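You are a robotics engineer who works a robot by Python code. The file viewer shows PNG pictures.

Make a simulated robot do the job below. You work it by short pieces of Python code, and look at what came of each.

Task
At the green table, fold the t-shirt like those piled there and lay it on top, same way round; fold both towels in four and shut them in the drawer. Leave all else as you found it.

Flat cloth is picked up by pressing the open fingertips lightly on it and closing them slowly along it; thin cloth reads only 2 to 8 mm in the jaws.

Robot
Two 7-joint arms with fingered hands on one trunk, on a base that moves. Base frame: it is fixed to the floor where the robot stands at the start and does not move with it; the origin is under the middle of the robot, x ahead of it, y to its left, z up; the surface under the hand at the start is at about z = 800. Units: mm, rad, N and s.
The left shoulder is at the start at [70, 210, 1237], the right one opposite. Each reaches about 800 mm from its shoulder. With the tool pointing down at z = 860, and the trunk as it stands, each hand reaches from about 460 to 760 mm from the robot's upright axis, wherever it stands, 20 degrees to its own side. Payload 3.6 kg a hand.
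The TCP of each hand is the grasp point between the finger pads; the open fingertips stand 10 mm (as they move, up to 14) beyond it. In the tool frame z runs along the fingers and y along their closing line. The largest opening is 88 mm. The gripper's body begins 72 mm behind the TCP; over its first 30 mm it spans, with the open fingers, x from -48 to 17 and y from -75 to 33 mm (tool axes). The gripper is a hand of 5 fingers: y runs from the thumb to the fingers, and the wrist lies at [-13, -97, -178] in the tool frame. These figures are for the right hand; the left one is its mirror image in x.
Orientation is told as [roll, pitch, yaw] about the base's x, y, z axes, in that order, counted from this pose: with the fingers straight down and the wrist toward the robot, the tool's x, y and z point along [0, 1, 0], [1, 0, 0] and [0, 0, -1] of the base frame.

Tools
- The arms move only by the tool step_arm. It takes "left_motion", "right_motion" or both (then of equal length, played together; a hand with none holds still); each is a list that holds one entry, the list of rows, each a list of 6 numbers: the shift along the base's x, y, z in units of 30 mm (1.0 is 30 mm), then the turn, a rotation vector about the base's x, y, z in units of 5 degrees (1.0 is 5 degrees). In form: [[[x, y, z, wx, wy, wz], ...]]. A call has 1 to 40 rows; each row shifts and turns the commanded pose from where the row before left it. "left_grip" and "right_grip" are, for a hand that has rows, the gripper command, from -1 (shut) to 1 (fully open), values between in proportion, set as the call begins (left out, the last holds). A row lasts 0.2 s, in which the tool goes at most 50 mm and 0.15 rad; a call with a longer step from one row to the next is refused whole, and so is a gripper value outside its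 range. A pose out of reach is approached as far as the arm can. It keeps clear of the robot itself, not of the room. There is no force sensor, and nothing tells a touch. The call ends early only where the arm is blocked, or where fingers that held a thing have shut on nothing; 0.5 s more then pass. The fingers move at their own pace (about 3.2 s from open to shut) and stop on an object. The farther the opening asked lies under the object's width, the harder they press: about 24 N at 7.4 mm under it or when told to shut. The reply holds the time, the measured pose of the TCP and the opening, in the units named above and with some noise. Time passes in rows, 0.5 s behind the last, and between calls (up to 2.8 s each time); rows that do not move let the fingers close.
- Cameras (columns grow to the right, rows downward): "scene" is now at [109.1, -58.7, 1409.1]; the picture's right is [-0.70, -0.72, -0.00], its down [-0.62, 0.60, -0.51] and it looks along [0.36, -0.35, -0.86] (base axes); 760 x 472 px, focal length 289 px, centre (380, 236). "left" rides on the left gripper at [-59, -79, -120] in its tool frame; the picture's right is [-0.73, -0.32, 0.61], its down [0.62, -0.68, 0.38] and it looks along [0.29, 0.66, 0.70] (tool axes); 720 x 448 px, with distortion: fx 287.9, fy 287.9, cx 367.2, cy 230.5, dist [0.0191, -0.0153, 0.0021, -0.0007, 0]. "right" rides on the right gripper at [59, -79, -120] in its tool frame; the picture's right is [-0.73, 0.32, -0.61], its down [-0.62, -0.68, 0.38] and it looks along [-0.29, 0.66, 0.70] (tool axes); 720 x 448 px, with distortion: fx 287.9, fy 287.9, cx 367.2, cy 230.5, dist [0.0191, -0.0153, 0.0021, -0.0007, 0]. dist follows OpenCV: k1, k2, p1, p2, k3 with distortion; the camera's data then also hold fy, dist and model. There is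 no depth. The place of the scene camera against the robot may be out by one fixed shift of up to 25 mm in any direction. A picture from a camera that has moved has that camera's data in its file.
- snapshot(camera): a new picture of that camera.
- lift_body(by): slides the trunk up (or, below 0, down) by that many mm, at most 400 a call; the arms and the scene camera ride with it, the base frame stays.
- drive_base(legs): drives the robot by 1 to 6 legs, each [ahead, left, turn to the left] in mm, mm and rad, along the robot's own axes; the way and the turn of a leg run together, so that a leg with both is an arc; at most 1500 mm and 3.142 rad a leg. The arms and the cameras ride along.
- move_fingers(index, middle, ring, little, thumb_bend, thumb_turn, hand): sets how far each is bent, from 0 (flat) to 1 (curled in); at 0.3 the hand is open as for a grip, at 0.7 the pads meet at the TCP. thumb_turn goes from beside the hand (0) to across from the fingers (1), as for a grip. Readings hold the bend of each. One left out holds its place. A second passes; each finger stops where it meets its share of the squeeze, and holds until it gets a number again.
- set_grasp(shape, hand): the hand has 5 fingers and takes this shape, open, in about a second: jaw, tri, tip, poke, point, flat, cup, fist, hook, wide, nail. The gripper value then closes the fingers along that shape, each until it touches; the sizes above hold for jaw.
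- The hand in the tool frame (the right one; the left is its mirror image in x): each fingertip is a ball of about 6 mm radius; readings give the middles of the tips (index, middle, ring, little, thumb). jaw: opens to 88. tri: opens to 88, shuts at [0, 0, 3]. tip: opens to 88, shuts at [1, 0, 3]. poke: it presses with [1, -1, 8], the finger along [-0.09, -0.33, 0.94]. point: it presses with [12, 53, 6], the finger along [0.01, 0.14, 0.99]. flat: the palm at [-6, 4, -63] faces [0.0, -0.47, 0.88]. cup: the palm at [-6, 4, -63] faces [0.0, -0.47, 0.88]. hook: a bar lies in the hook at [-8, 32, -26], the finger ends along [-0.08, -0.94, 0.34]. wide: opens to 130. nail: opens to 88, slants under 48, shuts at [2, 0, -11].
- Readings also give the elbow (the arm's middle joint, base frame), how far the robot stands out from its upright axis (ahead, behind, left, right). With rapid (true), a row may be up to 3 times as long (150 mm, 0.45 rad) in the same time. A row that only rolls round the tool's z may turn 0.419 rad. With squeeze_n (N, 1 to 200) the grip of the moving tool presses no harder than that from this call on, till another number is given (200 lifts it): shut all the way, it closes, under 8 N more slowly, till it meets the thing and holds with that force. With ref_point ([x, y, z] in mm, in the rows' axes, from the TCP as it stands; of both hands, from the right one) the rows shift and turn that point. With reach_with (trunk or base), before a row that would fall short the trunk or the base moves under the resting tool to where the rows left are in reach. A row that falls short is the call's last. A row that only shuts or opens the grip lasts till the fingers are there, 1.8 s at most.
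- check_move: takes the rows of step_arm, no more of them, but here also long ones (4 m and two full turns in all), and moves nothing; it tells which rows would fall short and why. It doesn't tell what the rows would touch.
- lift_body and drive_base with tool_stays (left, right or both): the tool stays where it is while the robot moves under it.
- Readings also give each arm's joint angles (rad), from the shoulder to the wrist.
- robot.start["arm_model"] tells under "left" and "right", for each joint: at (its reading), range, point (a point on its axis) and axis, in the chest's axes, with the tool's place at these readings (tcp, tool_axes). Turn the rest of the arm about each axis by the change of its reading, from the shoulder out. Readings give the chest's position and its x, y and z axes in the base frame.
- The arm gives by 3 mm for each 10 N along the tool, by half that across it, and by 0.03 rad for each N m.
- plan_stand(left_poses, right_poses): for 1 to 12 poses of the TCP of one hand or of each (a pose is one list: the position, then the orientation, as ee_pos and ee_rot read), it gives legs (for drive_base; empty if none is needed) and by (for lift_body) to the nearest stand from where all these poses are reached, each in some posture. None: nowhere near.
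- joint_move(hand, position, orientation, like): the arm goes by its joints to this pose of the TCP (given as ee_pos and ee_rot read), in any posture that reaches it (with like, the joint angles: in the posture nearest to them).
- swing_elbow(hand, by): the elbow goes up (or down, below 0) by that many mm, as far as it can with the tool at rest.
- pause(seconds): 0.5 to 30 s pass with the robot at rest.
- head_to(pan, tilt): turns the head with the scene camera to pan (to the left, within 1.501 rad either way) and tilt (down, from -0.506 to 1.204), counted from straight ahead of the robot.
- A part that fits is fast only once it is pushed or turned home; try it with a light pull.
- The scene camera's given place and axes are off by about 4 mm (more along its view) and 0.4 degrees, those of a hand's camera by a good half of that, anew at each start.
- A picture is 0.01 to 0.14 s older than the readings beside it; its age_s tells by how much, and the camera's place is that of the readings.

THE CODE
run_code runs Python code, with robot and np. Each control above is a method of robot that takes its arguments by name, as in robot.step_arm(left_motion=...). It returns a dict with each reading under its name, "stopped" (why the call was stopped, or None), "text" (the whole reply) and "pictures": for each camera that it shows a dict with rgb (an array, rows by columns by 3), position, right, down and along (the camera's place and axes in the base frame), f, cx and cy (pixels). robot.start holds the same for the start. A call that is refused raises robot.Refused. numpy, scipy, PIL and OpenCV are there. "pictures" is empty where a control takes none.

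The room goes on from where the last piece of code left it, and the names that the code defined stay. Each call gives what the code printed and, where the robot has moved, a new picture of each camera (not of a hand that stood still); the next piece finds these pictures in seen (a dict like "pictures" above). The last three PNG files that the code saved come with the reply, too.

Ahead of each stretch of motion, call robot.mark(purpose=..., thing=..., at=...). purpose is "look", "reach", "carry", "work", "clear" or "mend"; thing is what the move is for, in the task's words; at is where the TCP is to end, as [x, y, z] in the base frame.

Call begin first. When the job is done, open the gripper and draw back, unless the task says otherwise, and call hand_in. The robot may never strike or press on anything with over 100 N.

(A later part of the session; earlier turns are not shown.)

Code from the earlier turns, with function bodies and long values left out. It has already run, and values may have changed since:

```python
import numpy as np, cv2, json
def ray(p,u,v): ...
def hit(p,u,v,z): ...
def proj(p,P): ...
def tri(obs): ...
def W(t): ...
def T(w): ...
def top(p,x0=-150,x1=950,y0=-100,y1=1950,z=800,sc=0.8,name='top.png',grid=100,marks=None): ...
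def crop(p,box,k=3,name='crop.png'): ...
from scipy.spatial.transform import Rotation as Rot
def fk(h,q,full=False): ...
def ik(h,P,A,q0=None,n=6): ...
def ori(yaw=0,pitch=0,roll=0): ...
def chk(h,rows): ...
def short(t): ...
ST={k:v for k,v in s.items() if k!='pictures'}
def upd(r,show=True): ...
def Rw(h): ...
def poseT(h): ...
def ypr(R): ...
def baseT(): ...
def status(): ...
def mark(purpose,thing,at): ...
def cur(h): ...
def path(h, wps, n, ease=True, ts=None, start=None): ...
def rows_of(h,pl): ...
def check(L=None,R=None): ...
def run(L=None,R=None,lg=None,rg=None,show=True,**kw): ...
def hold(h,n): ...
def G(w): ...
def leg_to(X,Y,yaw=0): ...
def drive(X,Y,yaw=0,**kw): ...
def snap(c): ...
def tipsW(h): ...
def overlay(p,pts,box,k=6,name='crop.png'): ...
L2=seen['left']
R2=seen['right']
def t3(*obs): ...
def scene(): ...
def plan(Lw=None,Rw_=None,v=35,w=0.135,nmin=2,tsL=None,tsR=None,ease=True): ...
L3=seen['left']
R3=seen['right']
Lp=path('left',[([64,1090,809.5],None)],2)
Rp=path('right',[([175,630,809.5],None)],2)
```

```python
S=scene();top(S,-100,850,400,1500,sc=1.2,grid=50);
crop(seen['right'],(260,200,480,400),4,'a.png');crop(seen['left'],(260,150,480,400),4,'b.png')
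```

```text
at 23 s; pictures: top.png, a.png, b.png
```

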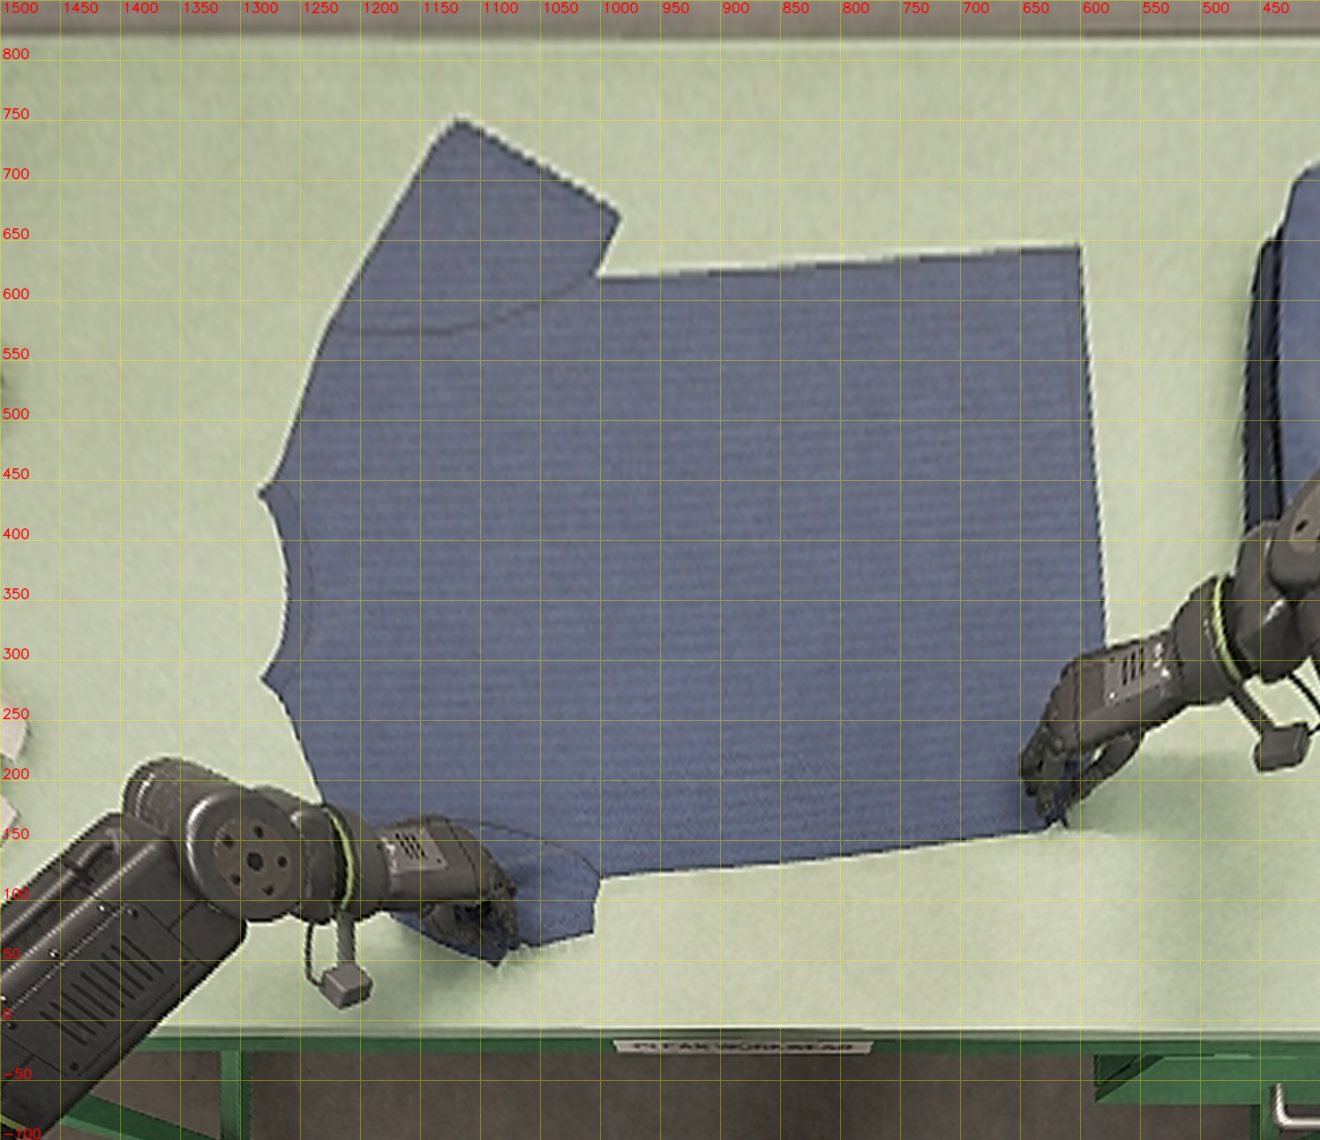

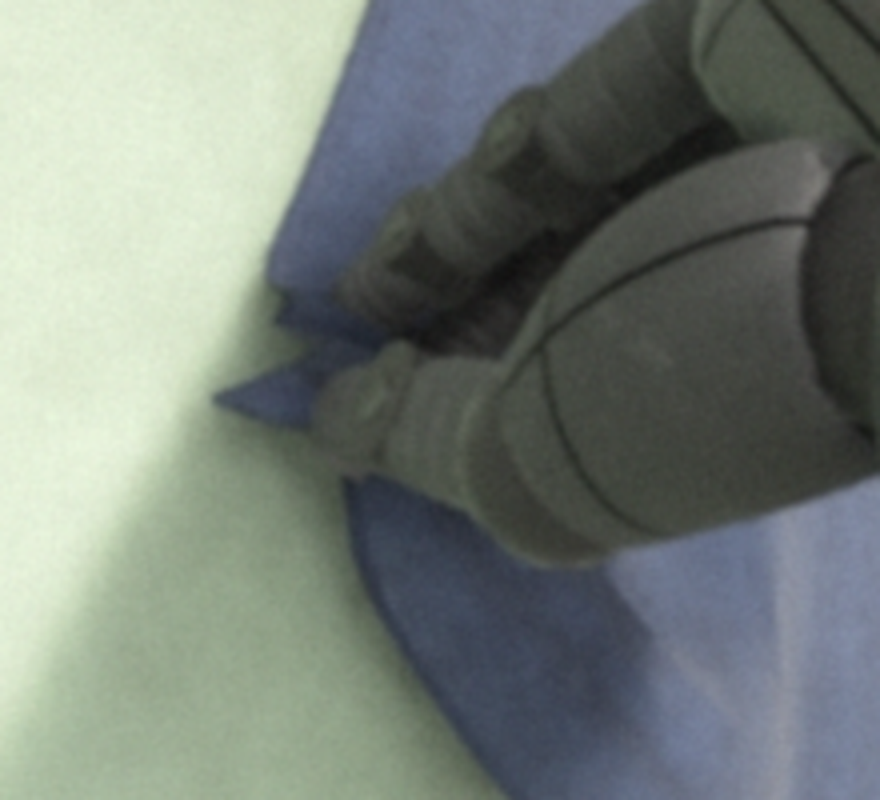

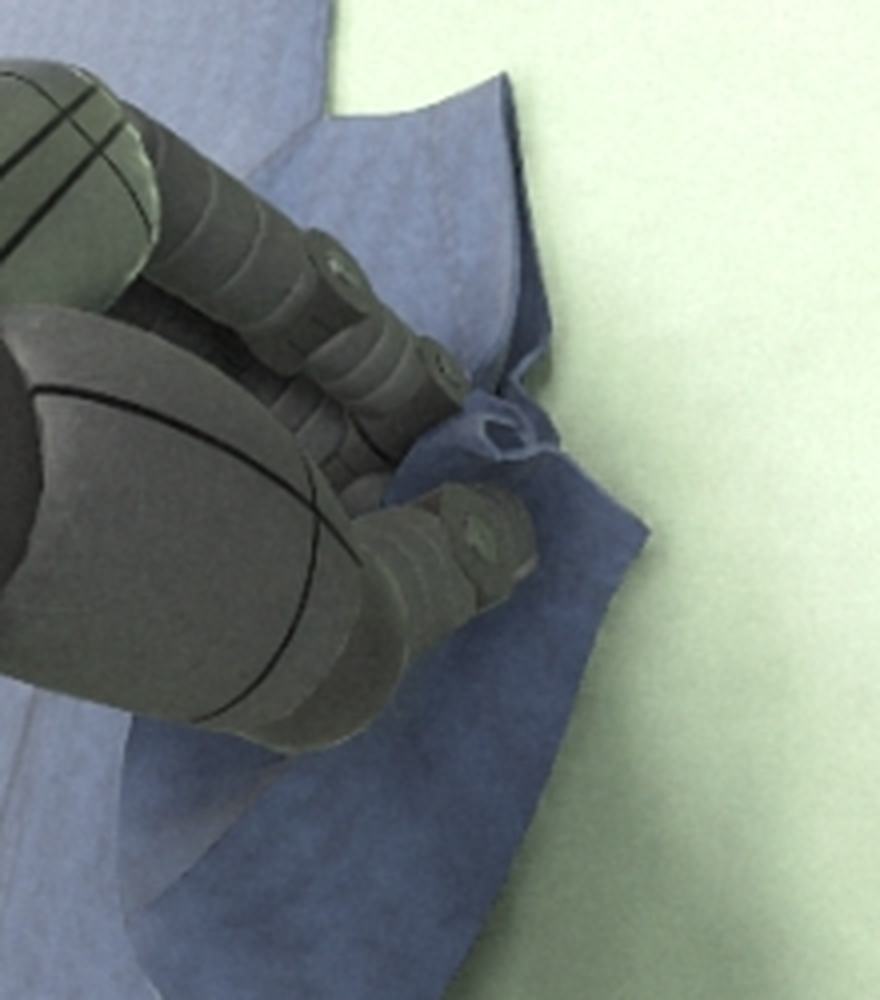

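```python
Lp,Rp=plan([([50,1091,828],None),([-128,1095,845],None)],[([158,629,824],None),([-25,625,832],None)],v=22)
print(len(Lp))
if check(Lp,Rp):
    mark('work','t-shirt',[-25,625,832])
    run(Lp,Rp)
    S=scene();top(S,-200,750,400,1500,sc=1.2,grid=50);
```

```text
12
every row is in reach
l [-127.1 1094.7  844.4] [-57.9  -0.1   0. ] w 2.3 elb [-306. 1392. 1177.] q [-0.13  1.45 -0.8   2.38  0.64 -0.44  0.12]
r [-23.9 626.7 832.4] [90.  -0.1  0. ] w 0.0 elb [-242.  391. 1127.] q [ 0.44  1.22 -0.99  1.87  1.74 -0.9  -1.27]
base [-3.845e+02  8.817e+02  4.000e-01] chest z 1236.8 t 29.1
at 29 s; pictures: scene, right, left, top.png
```

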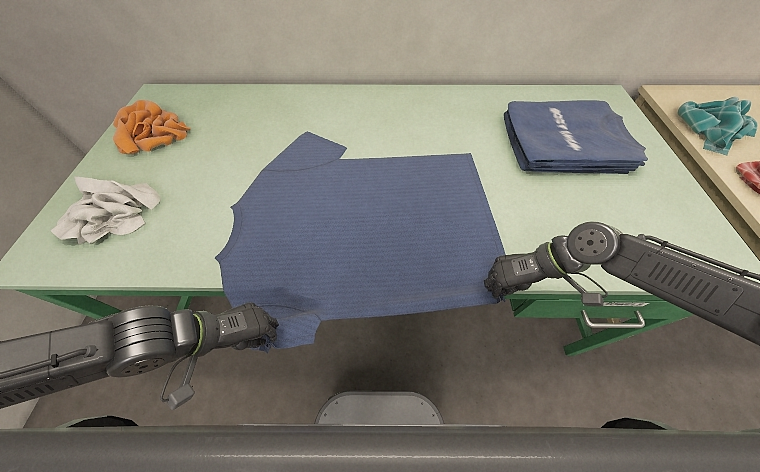

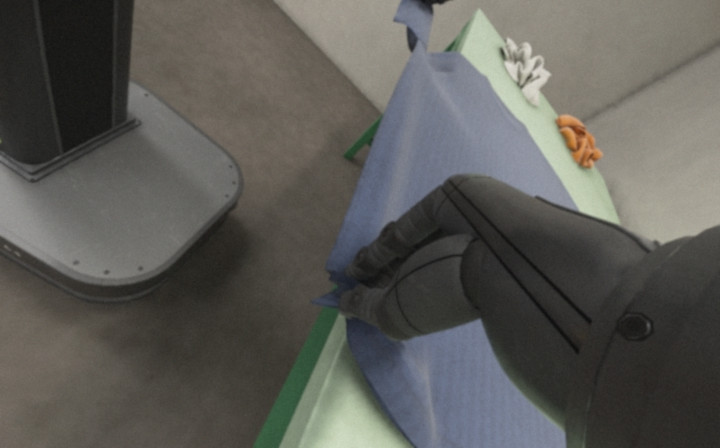

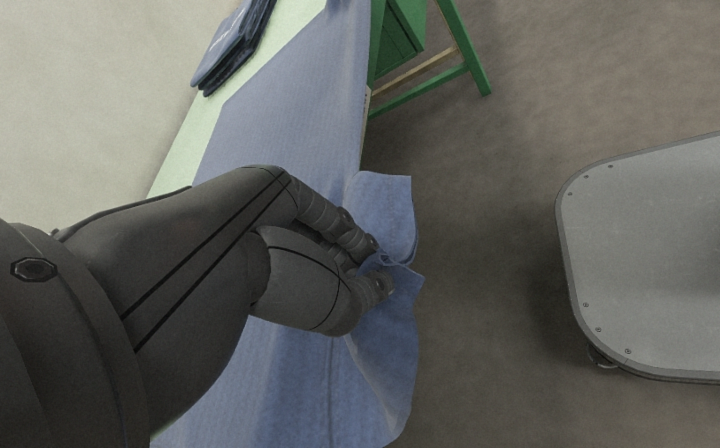

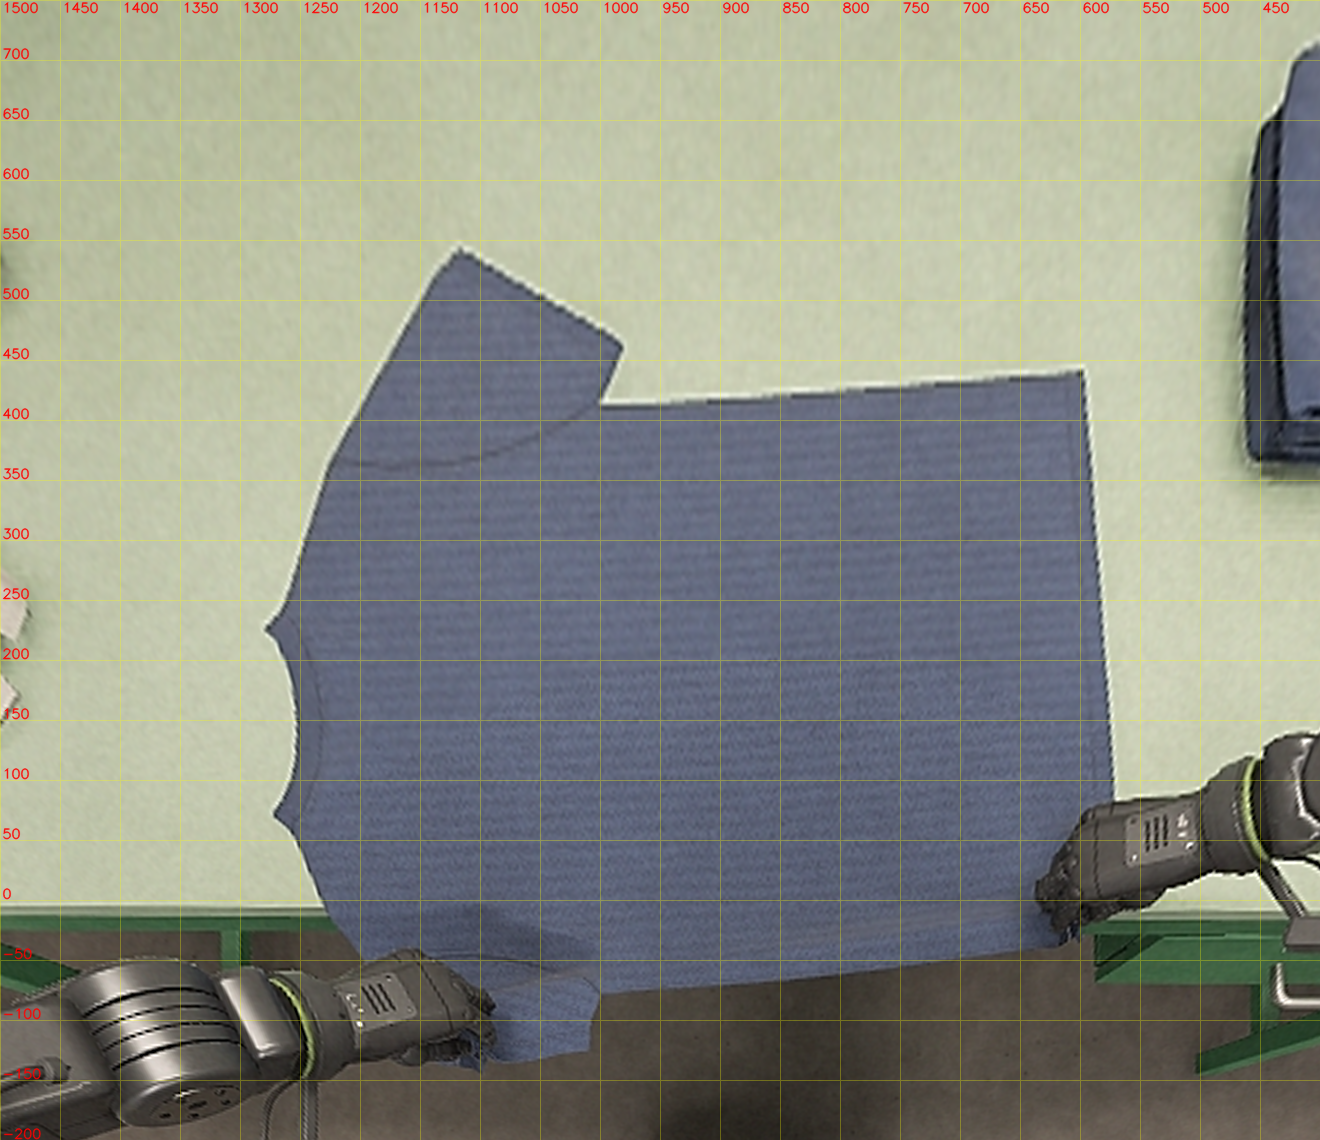

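```python
R4=seen['right']
for z in(150,200): print([ (T(hit(R4,u,v,z))-np.r_[baseT()[:2],0]).round() for u,v in[(33,168),(128,118),(240,180),(105,285)]])
def rotY(a,R): return Rot.from_euler('y',a,degrees=True).as_matrix()@R
Lp,Rp=plan([([-95,1095,925],rotY(8,ori(-58))),([10,1095,990],rotY(22,ori(-58))),([70,1095,985],rotY(26,ori(-58)))],
           [([-8,625,872],rotY(8,ori(90))),([45,625,898],rotY(22,ori(90))),([75,625,896],rotY(26,ori(90)))],v=28,tsL=[.35,.8,1],tsR=[.35,.8,1])
print(len(Lp))
if check(Lp,Rp):
    mark('work','t-shirt',[75,625,896])
    run(Lp,Rp)
    S=scene();top(S,-200,750,400,1500,sc=1.2,grid=50);
```

```text
[array([-121.,  -70.,  150.]), array([-124.,  170.,  150.]), array([176., 235., 150.]), array([ 148., -188.,  150.])]
[array([-95., -86., 200.]), array([-97., 139., 200.]), array([184., 200., 200.]), array([ 158., -197.,  200.])]
14
every row is in reach
l [  71.  1095.2  984.6] [-60.8  13.6 -22.6] w 1.6 elb [-144. 1330. 1150.] q [ 1.03  0.97 -1.07  1.68  1.76 -1.39 -0.3 ]
r [ 76.2 625.8 896.2] [90.1 -0.2 26.1] w 0.0 elb [-100.  461. 1163.] q [ 1.25  0.84 -1.66  1.17  2.27 -1.41 -1.28]
base [-3.845e+02  8.817e+02  4.000e-01] chest z 1237.0 t 32.6
at 33 s; pictures: scene, right, left, top.png
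```

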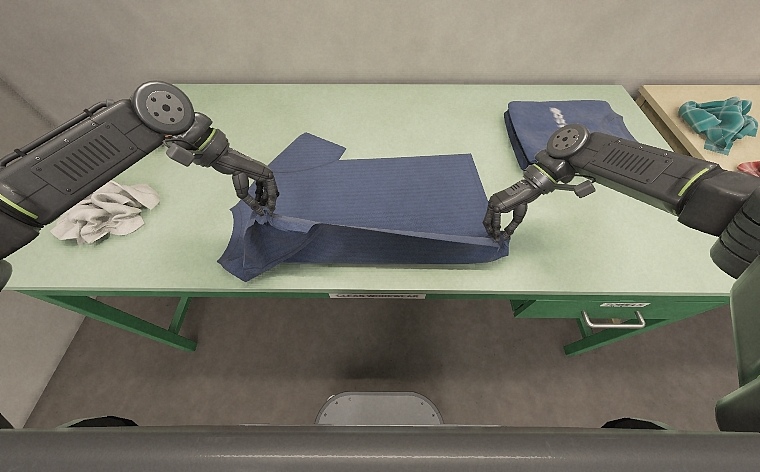

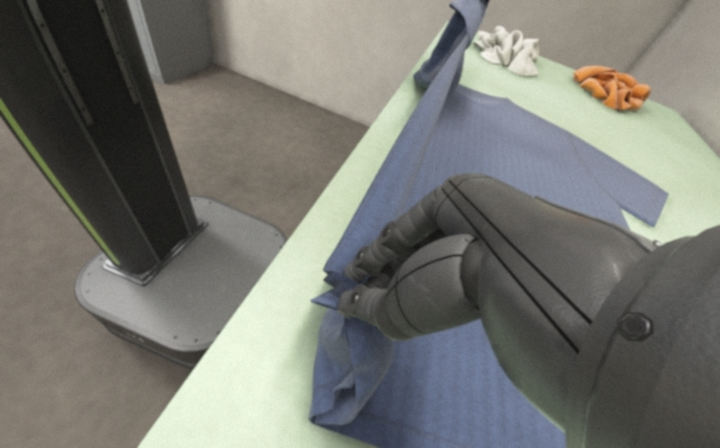

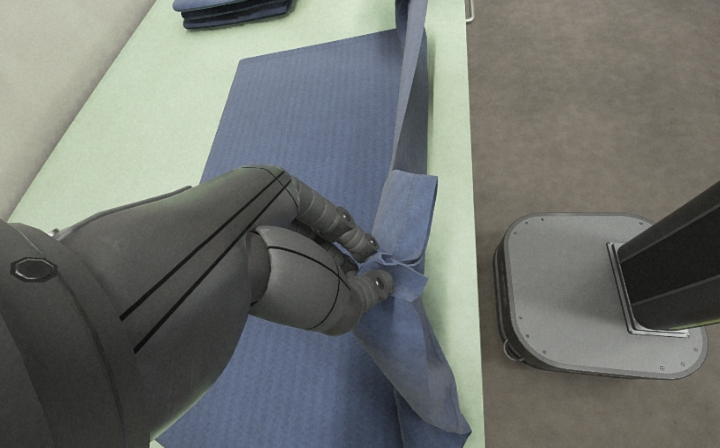

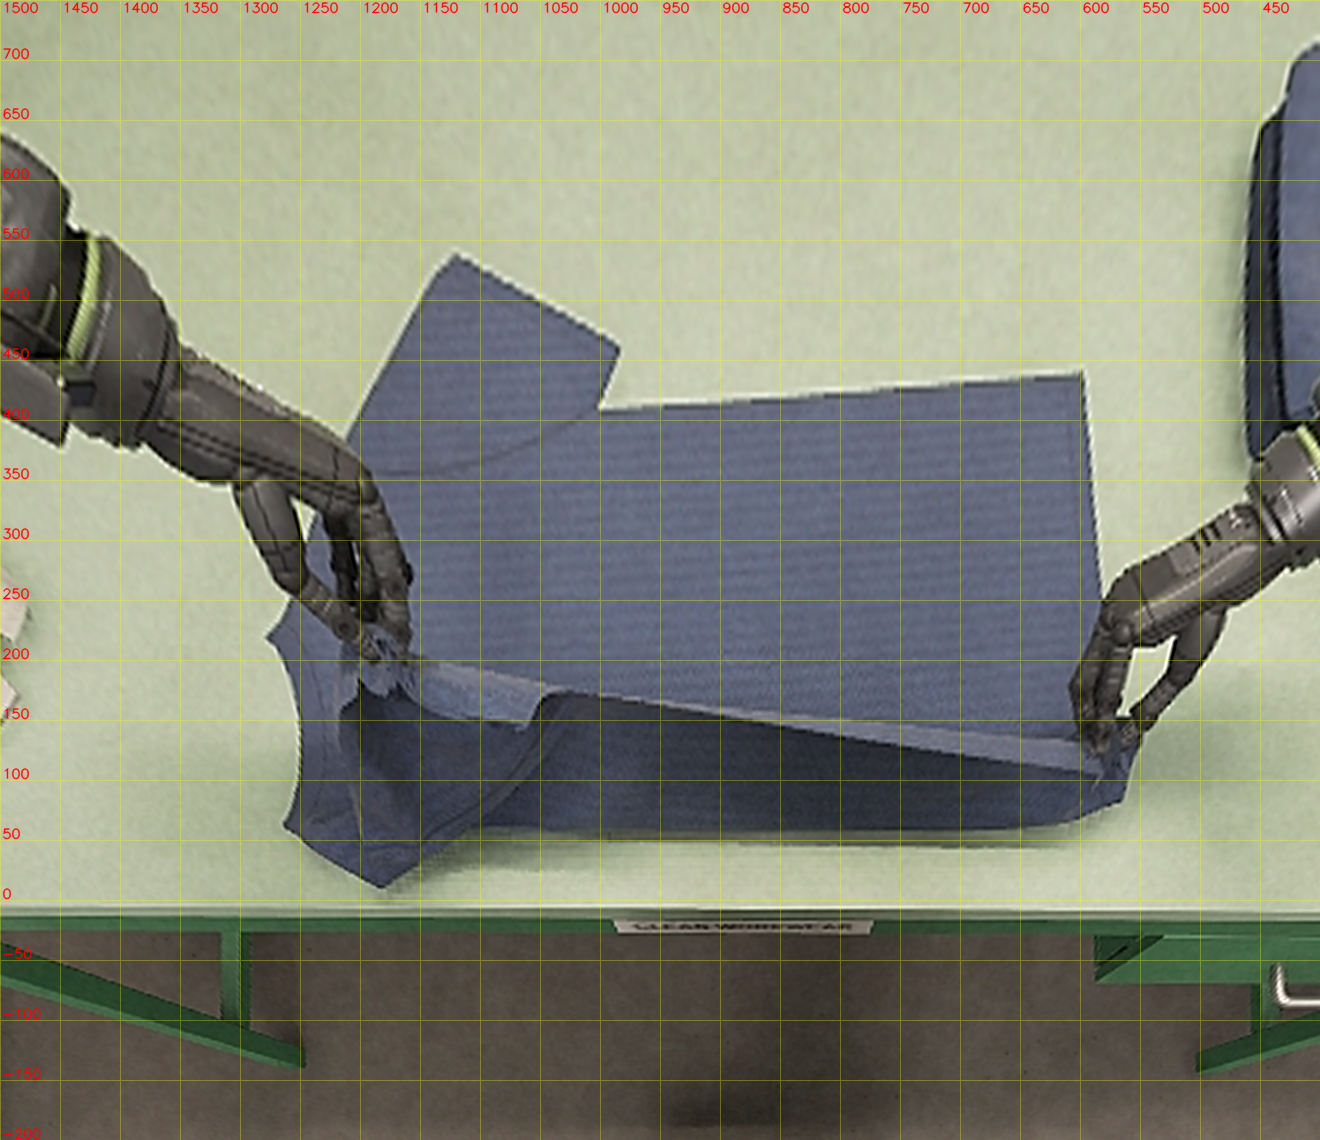

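```python
Lp,Rp=plan([([150,1092,925],rotY(20,ori(-58))),([207,1088,832],rotY(12,ori(-58)))],
           [([115,622,868],rotY(20,ori(90))),([138,620,826],rotY(14,ori(90)))],v=24,tsL=[.5,1],tsR=[.5,1])
print(len(Lp))
if check(Lp,Rp):
    mark('work','t-shirt',[138,620,826])
    run(Lp,Rp)
    S=scene();top(S,-200,750,400,1500,sc=1.2,grid=50);
```

```text
11
every row is in reach
l [ 208.4 1088.4  831.4] [-58.4   6.2 -10.4] w 1.6 elb [ -73. 1224. 1104.] q [ 1.04  0.54 -1.24  0.83  1.76 -1.05 -0.91]
r [139.5 621.  826.2] [89.8  0.1 14.1] w 0.0 elb [ -70.  515. 1128.] q [ 1.16  0.62 -1.65  0.75  2.27 -1.31 -1.6 ]
base [-3.845e+02  8.817e+02  4.000e-01] chest z 1236.8 t 36.1
at 36 s; pictures: scene, right, left, top.png
```

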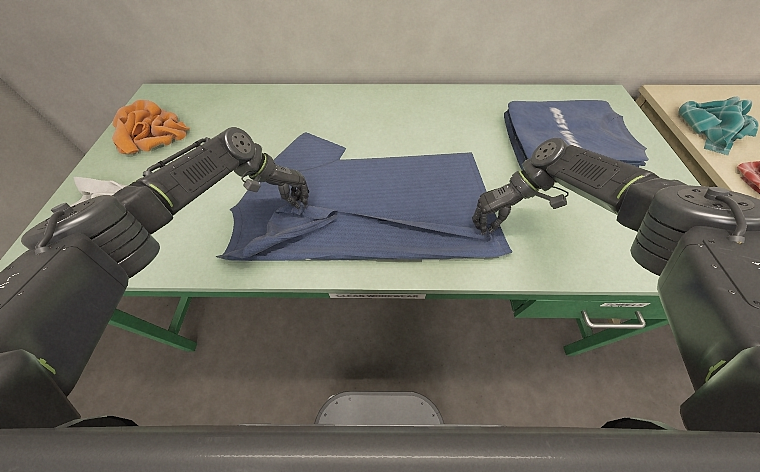

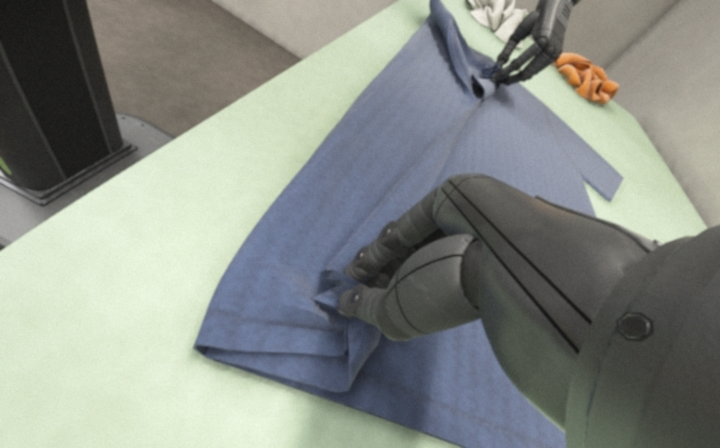

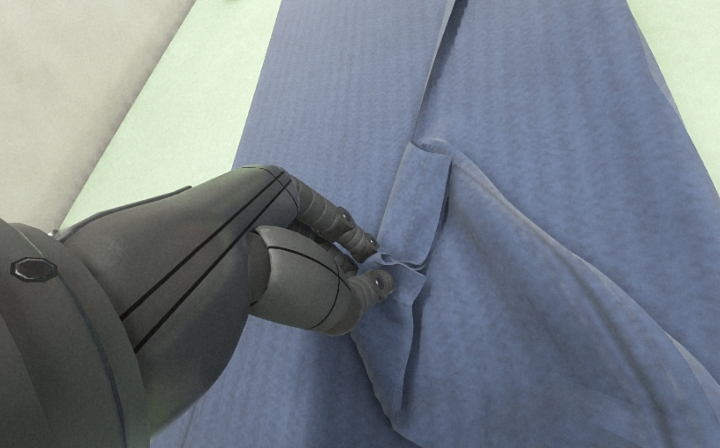

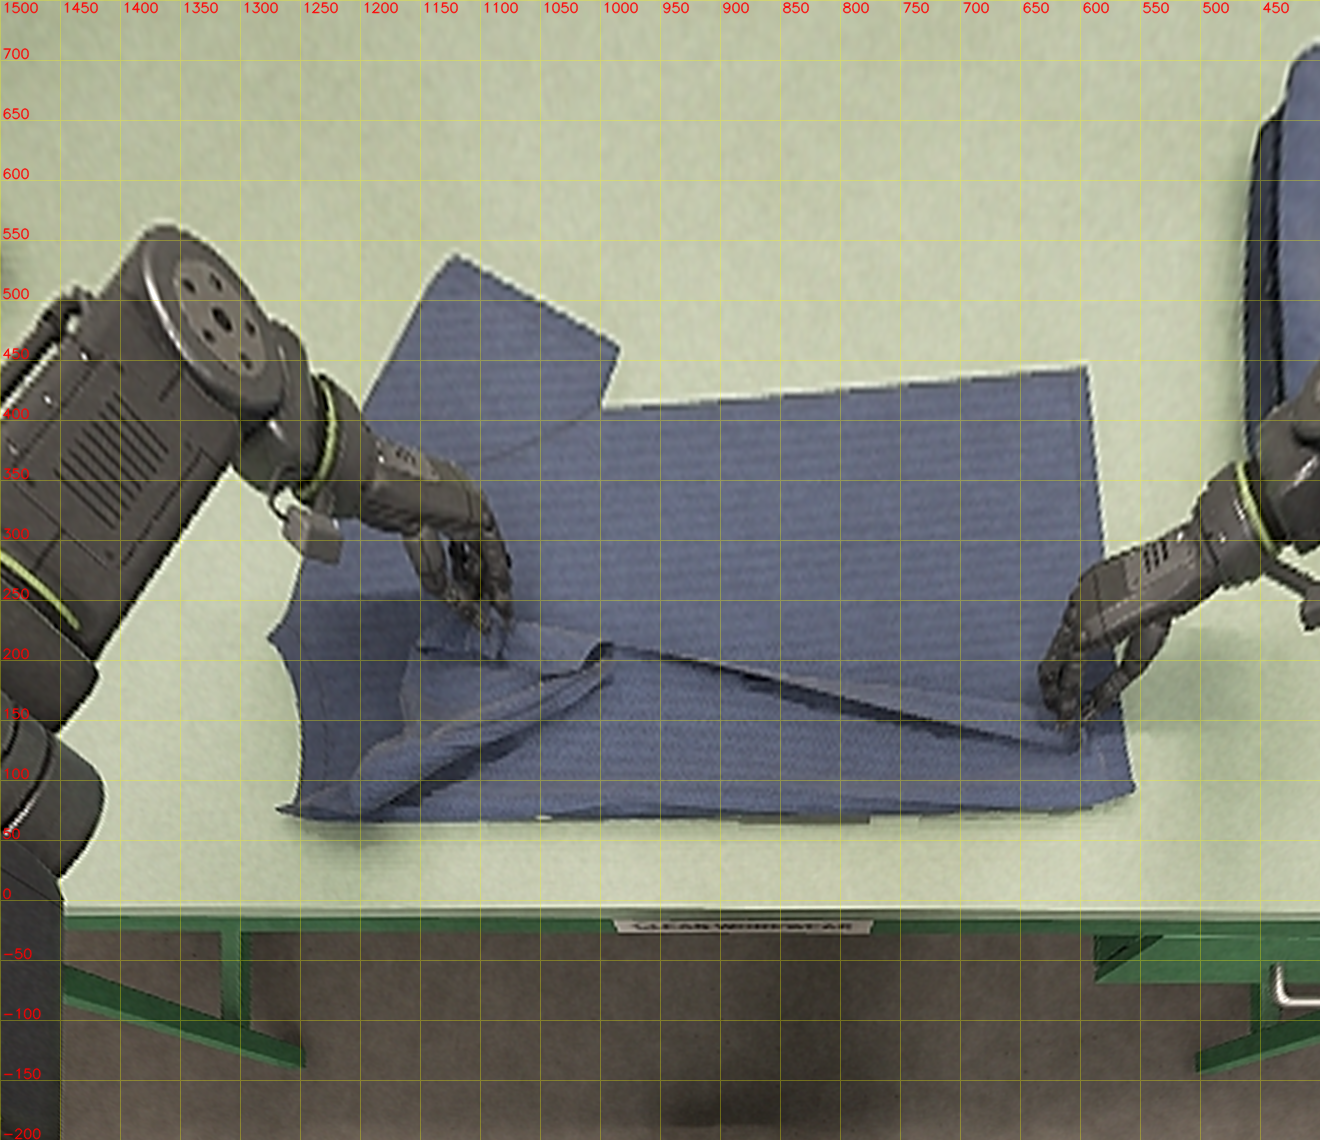

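```python
Lp,Rp=plan([([160,1062,880],rotY(18,ori(-58))),([85,1052,915],rotY(22,ori(-58)))],
           [([110,650,850],rotY(20,ori(90))),([70,660,858],rotY(25,ori(90)))],v=22,tsL=[.5,1],tsR=[.5,1])
print(len(Lp))
if check(Lp,Rp):
    mark('mend','t-shirt',[70,660,858])
    run(Lp,Rp)
    S=scene();top(S,-200,750,400,1500,sc=1.2,grid=50);
```

```text
9
every row is in reach
l [  85.8 1052.6  914.7] [-59.7  11.6 -19. ] w 1.2 elb [-124. 1310. 1140.] q [ 1.08  0.88 -1.32  1.63  1.7  -1.12 -0.31]
r [ 70.6 660.8 858.7] [89.8 -0.1 25.2] w 0.0 elb [ -91.  475. 1149.] q [ 1.22  0.78 -1.72  1.18  2.28 -1.28 -1.28]
base [-3.845e+02  8.817e+02  4.000e-01] chest z 1236.0 t 38.4
at 38 s; pictures: scene, right, left, top.png
```

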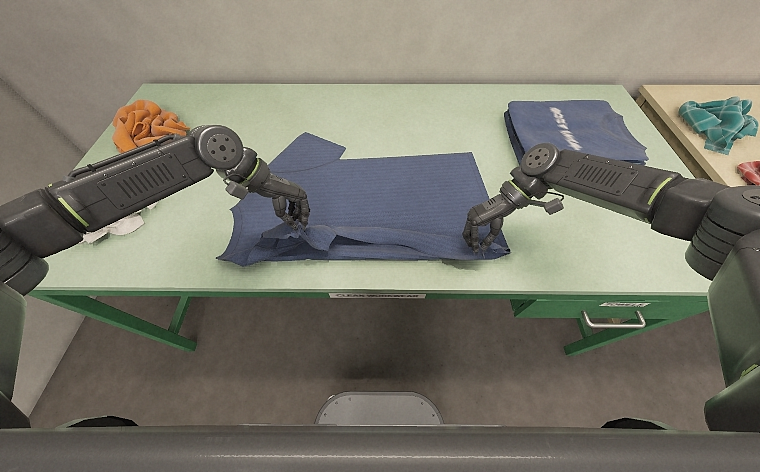

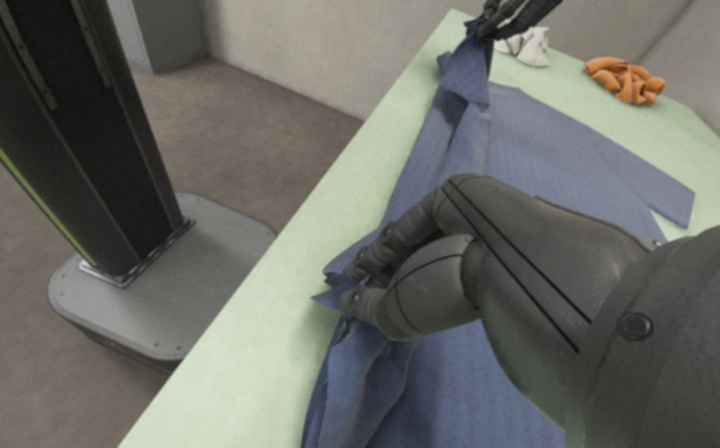

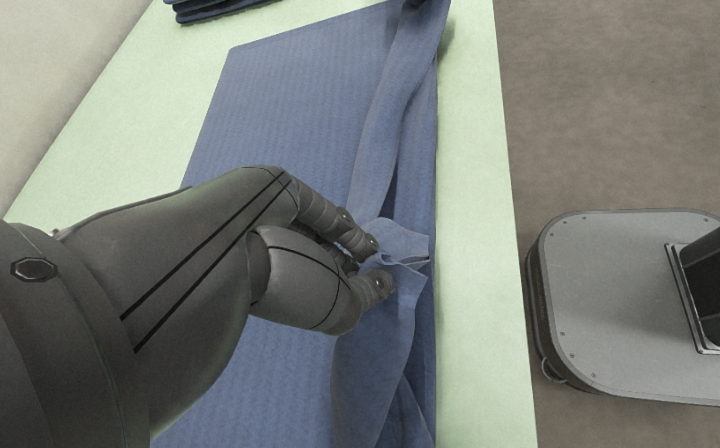

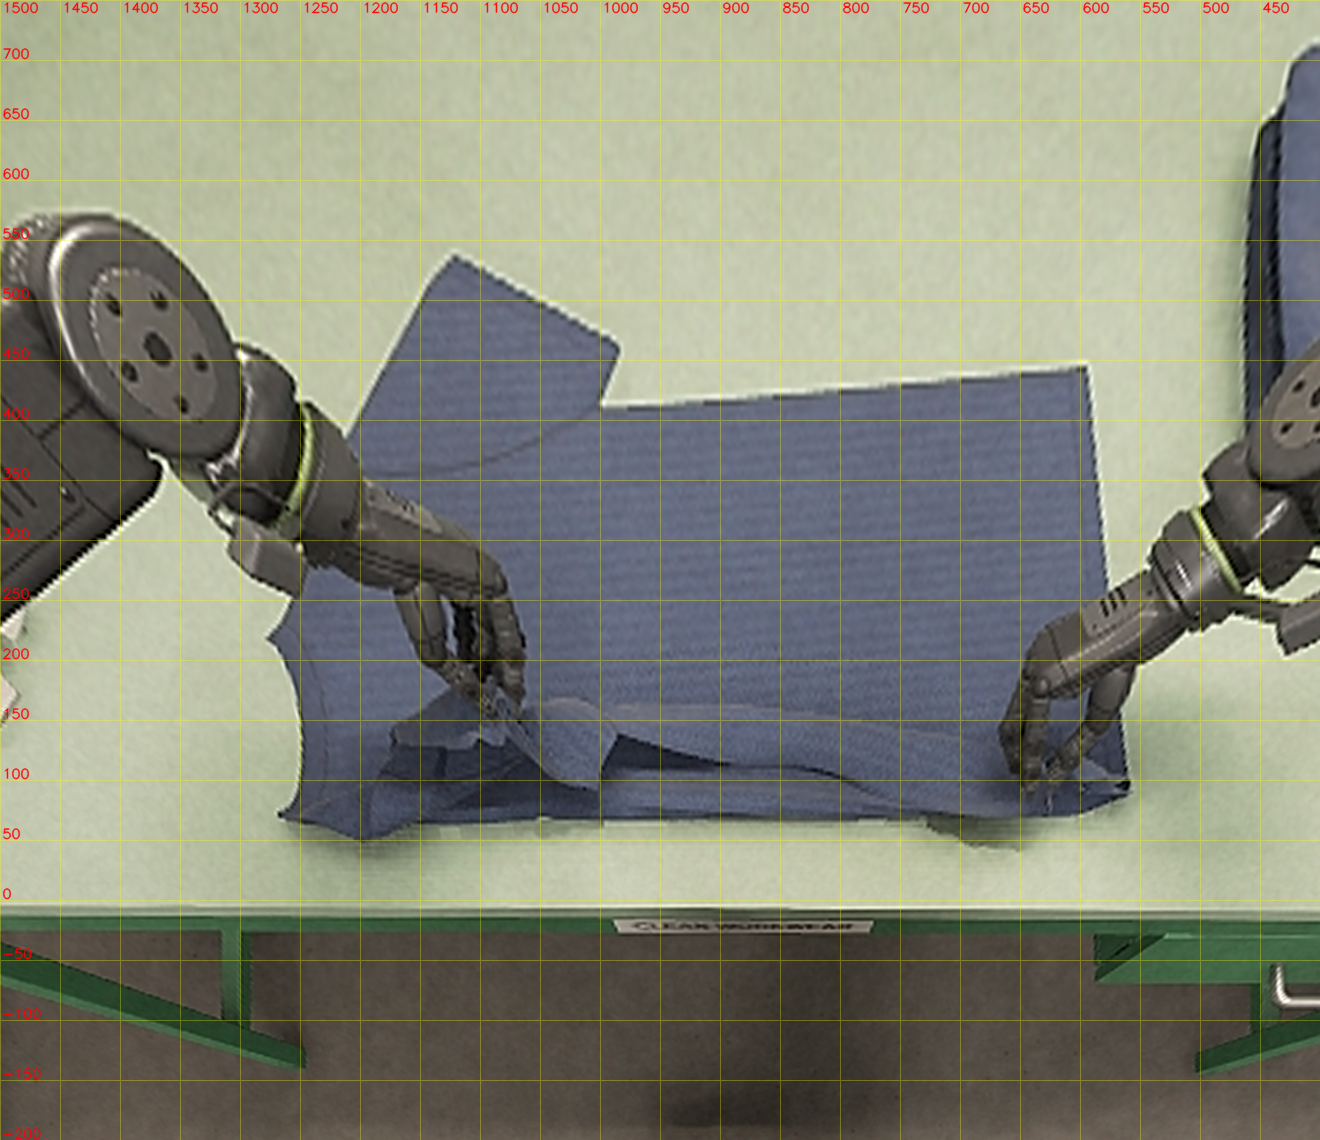

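```python
Lp,Rp=plan([([20,1052,965],rotY(15,ori(-58))),([-75,1052,955],rotY(8,ori(-58))),([-70,1052,915],rotY(8,ori(-58)))],
           [([35,660,888],rotY(20,ori(90))),([-5,660,878],rotY(15,ori(90))),([0,660,860],rotY(15,ori(90)))],v=24,tsL=[.35,.75,1],tsR=[.35,.75,1])
print(len(Lp))
if check(Lp,Rp):
    mark('mend','t-shirt',[0,660,860])
    run(Lp,Rp)
    S=scene();top(S,-200,750,400,1500,sc=1.2,grid=50);
```

```text
17
every row is in reach
l [ -69.1 1052.4  914.2] [-58.2   4.3  -6.7] w 1.2 elb [-238. 1381. 1172.] q [ 0.84  1.32 -1.37  2.39  1.13 -0.78  0.1 ]
r [6.000e-01 6.607e+02 8.605e+02] [90.2  0.  15.1] w 0.0 elb [-152.  416. 1170.] q [ 1.21  1.07 -1.76  1.7   2.1  -0.96 -1.19]
base [-3.845e+02  8.817e+02  4.000e-01] chest z 1236.7 t 42.5
at 42 s; pictures: scene, right, left, top.png
```

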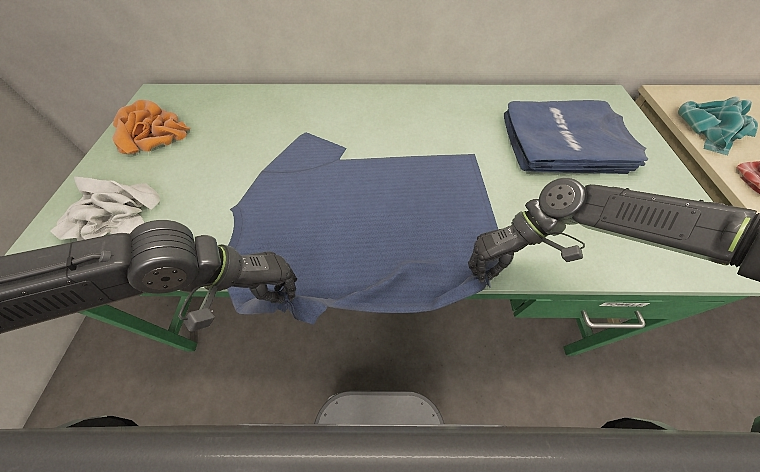

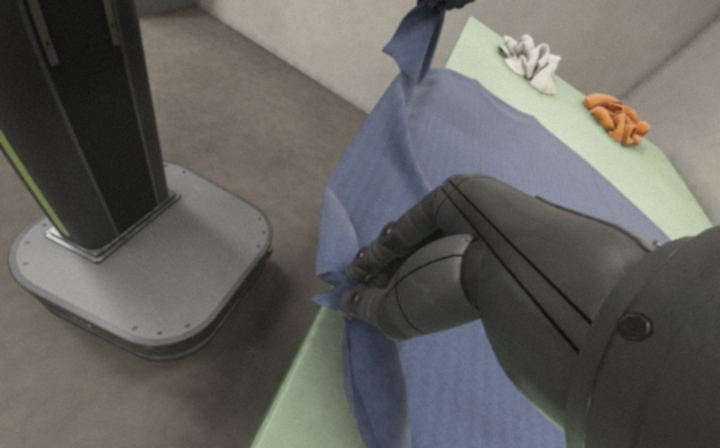

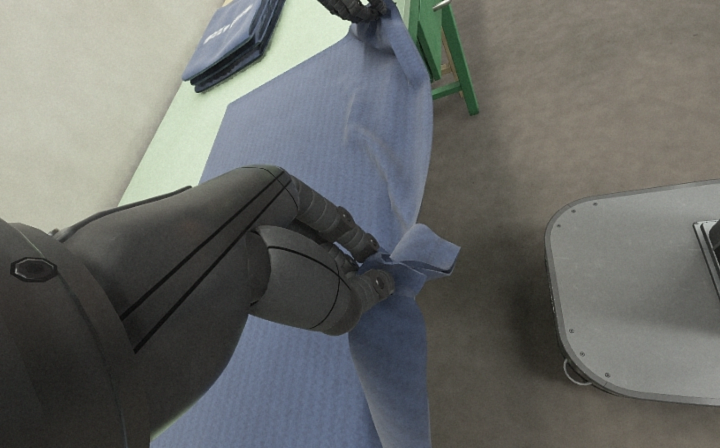

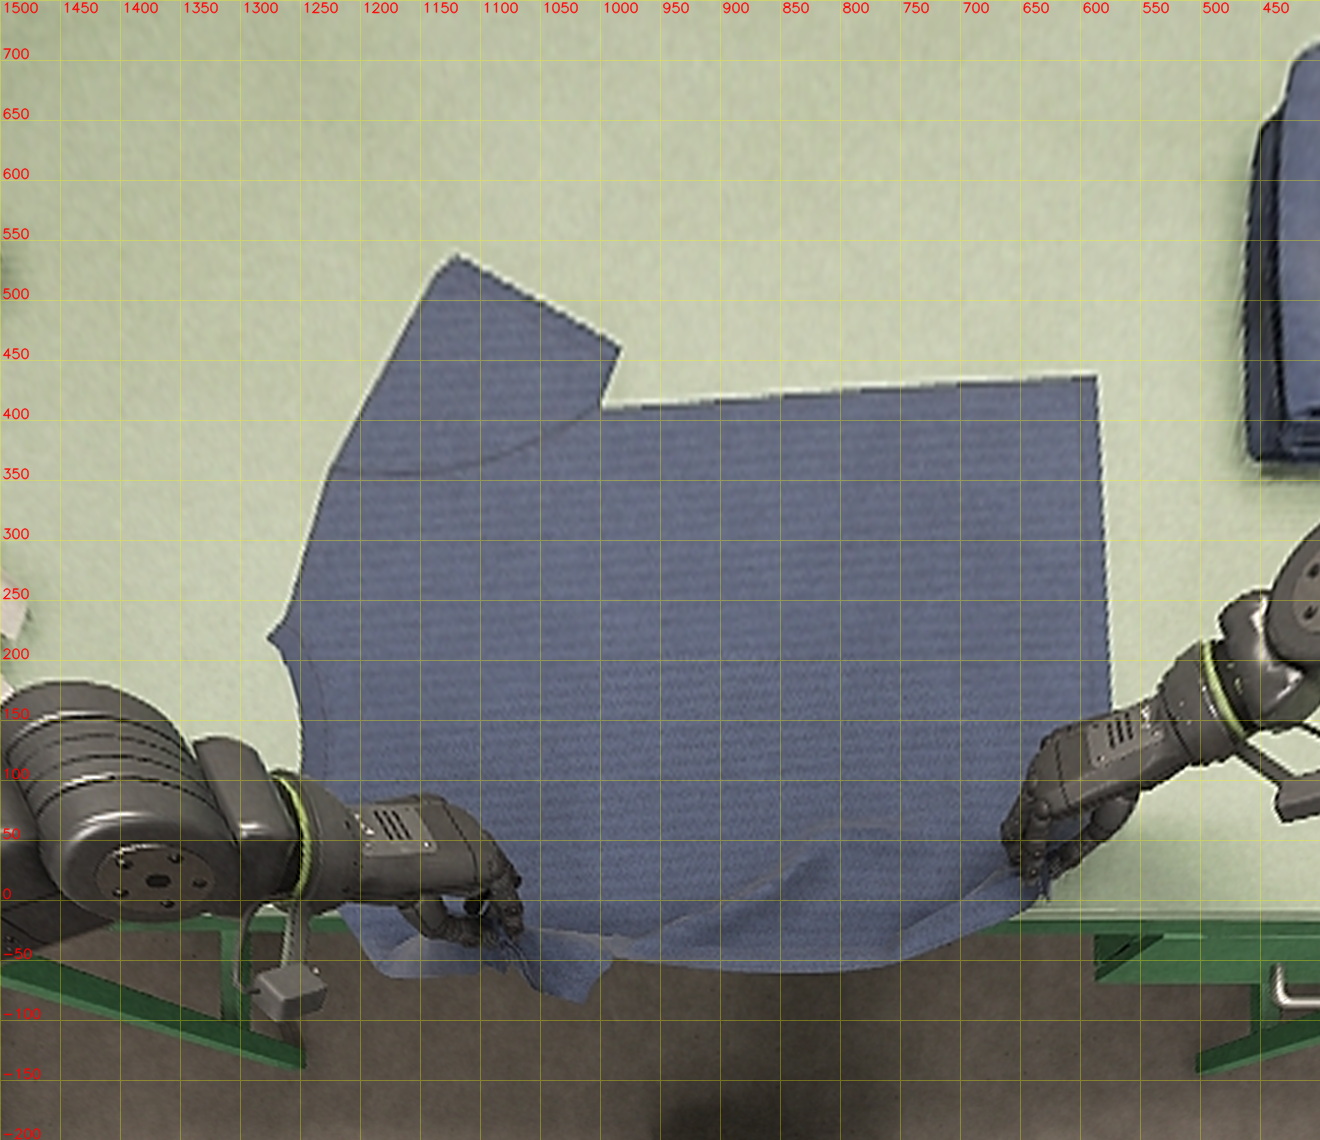

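```python
Lp,Rp=plan([([-10,1060,940],rotY(16,ori(-58))),([70,1063,930],rotY(26,ori(-58))),([140,1063,885],rotY(28,ori(-58)))],
           [([30,650,870],rotY(22,ori(90))),([62,647,868],rotY(28,ori(90))),([88,647,857],rotY(29,ori(90)))],v=24,tsL=[.3,.65,1],tsR=[.3,.65,1])
print(len(Lp))
if check(Lp,Rp):
    mark('work','t-shirt',[88,647,857])
    run(Lp,Rp)
    S=scene();top(S,-200,750,400,1500,sc=1.2,grid=50);
```

```text
13
every row is in reach
l [ 141.1 1063.6  884.7] [-61.2  14.2 -24.4] w 1.2 elb [ -82. 1255. 1124.] q [ 1.09  0.65 -1.3   1.14  1.79 -1.27 -0.56]
r [ 89.6 647.8 857.2] [90.1  0.  29. ] w 0.0 elb [ -70.  504. 1147.] q [ 1.24  0.66 -1.79  0.93  2.38 -1.4  -1.37]
base [-3.845e+02  8.817e+02  4.000e-01] chest z 1237.5 t 45.8
at 46 s; pictures: scene, right, left, top.png
```

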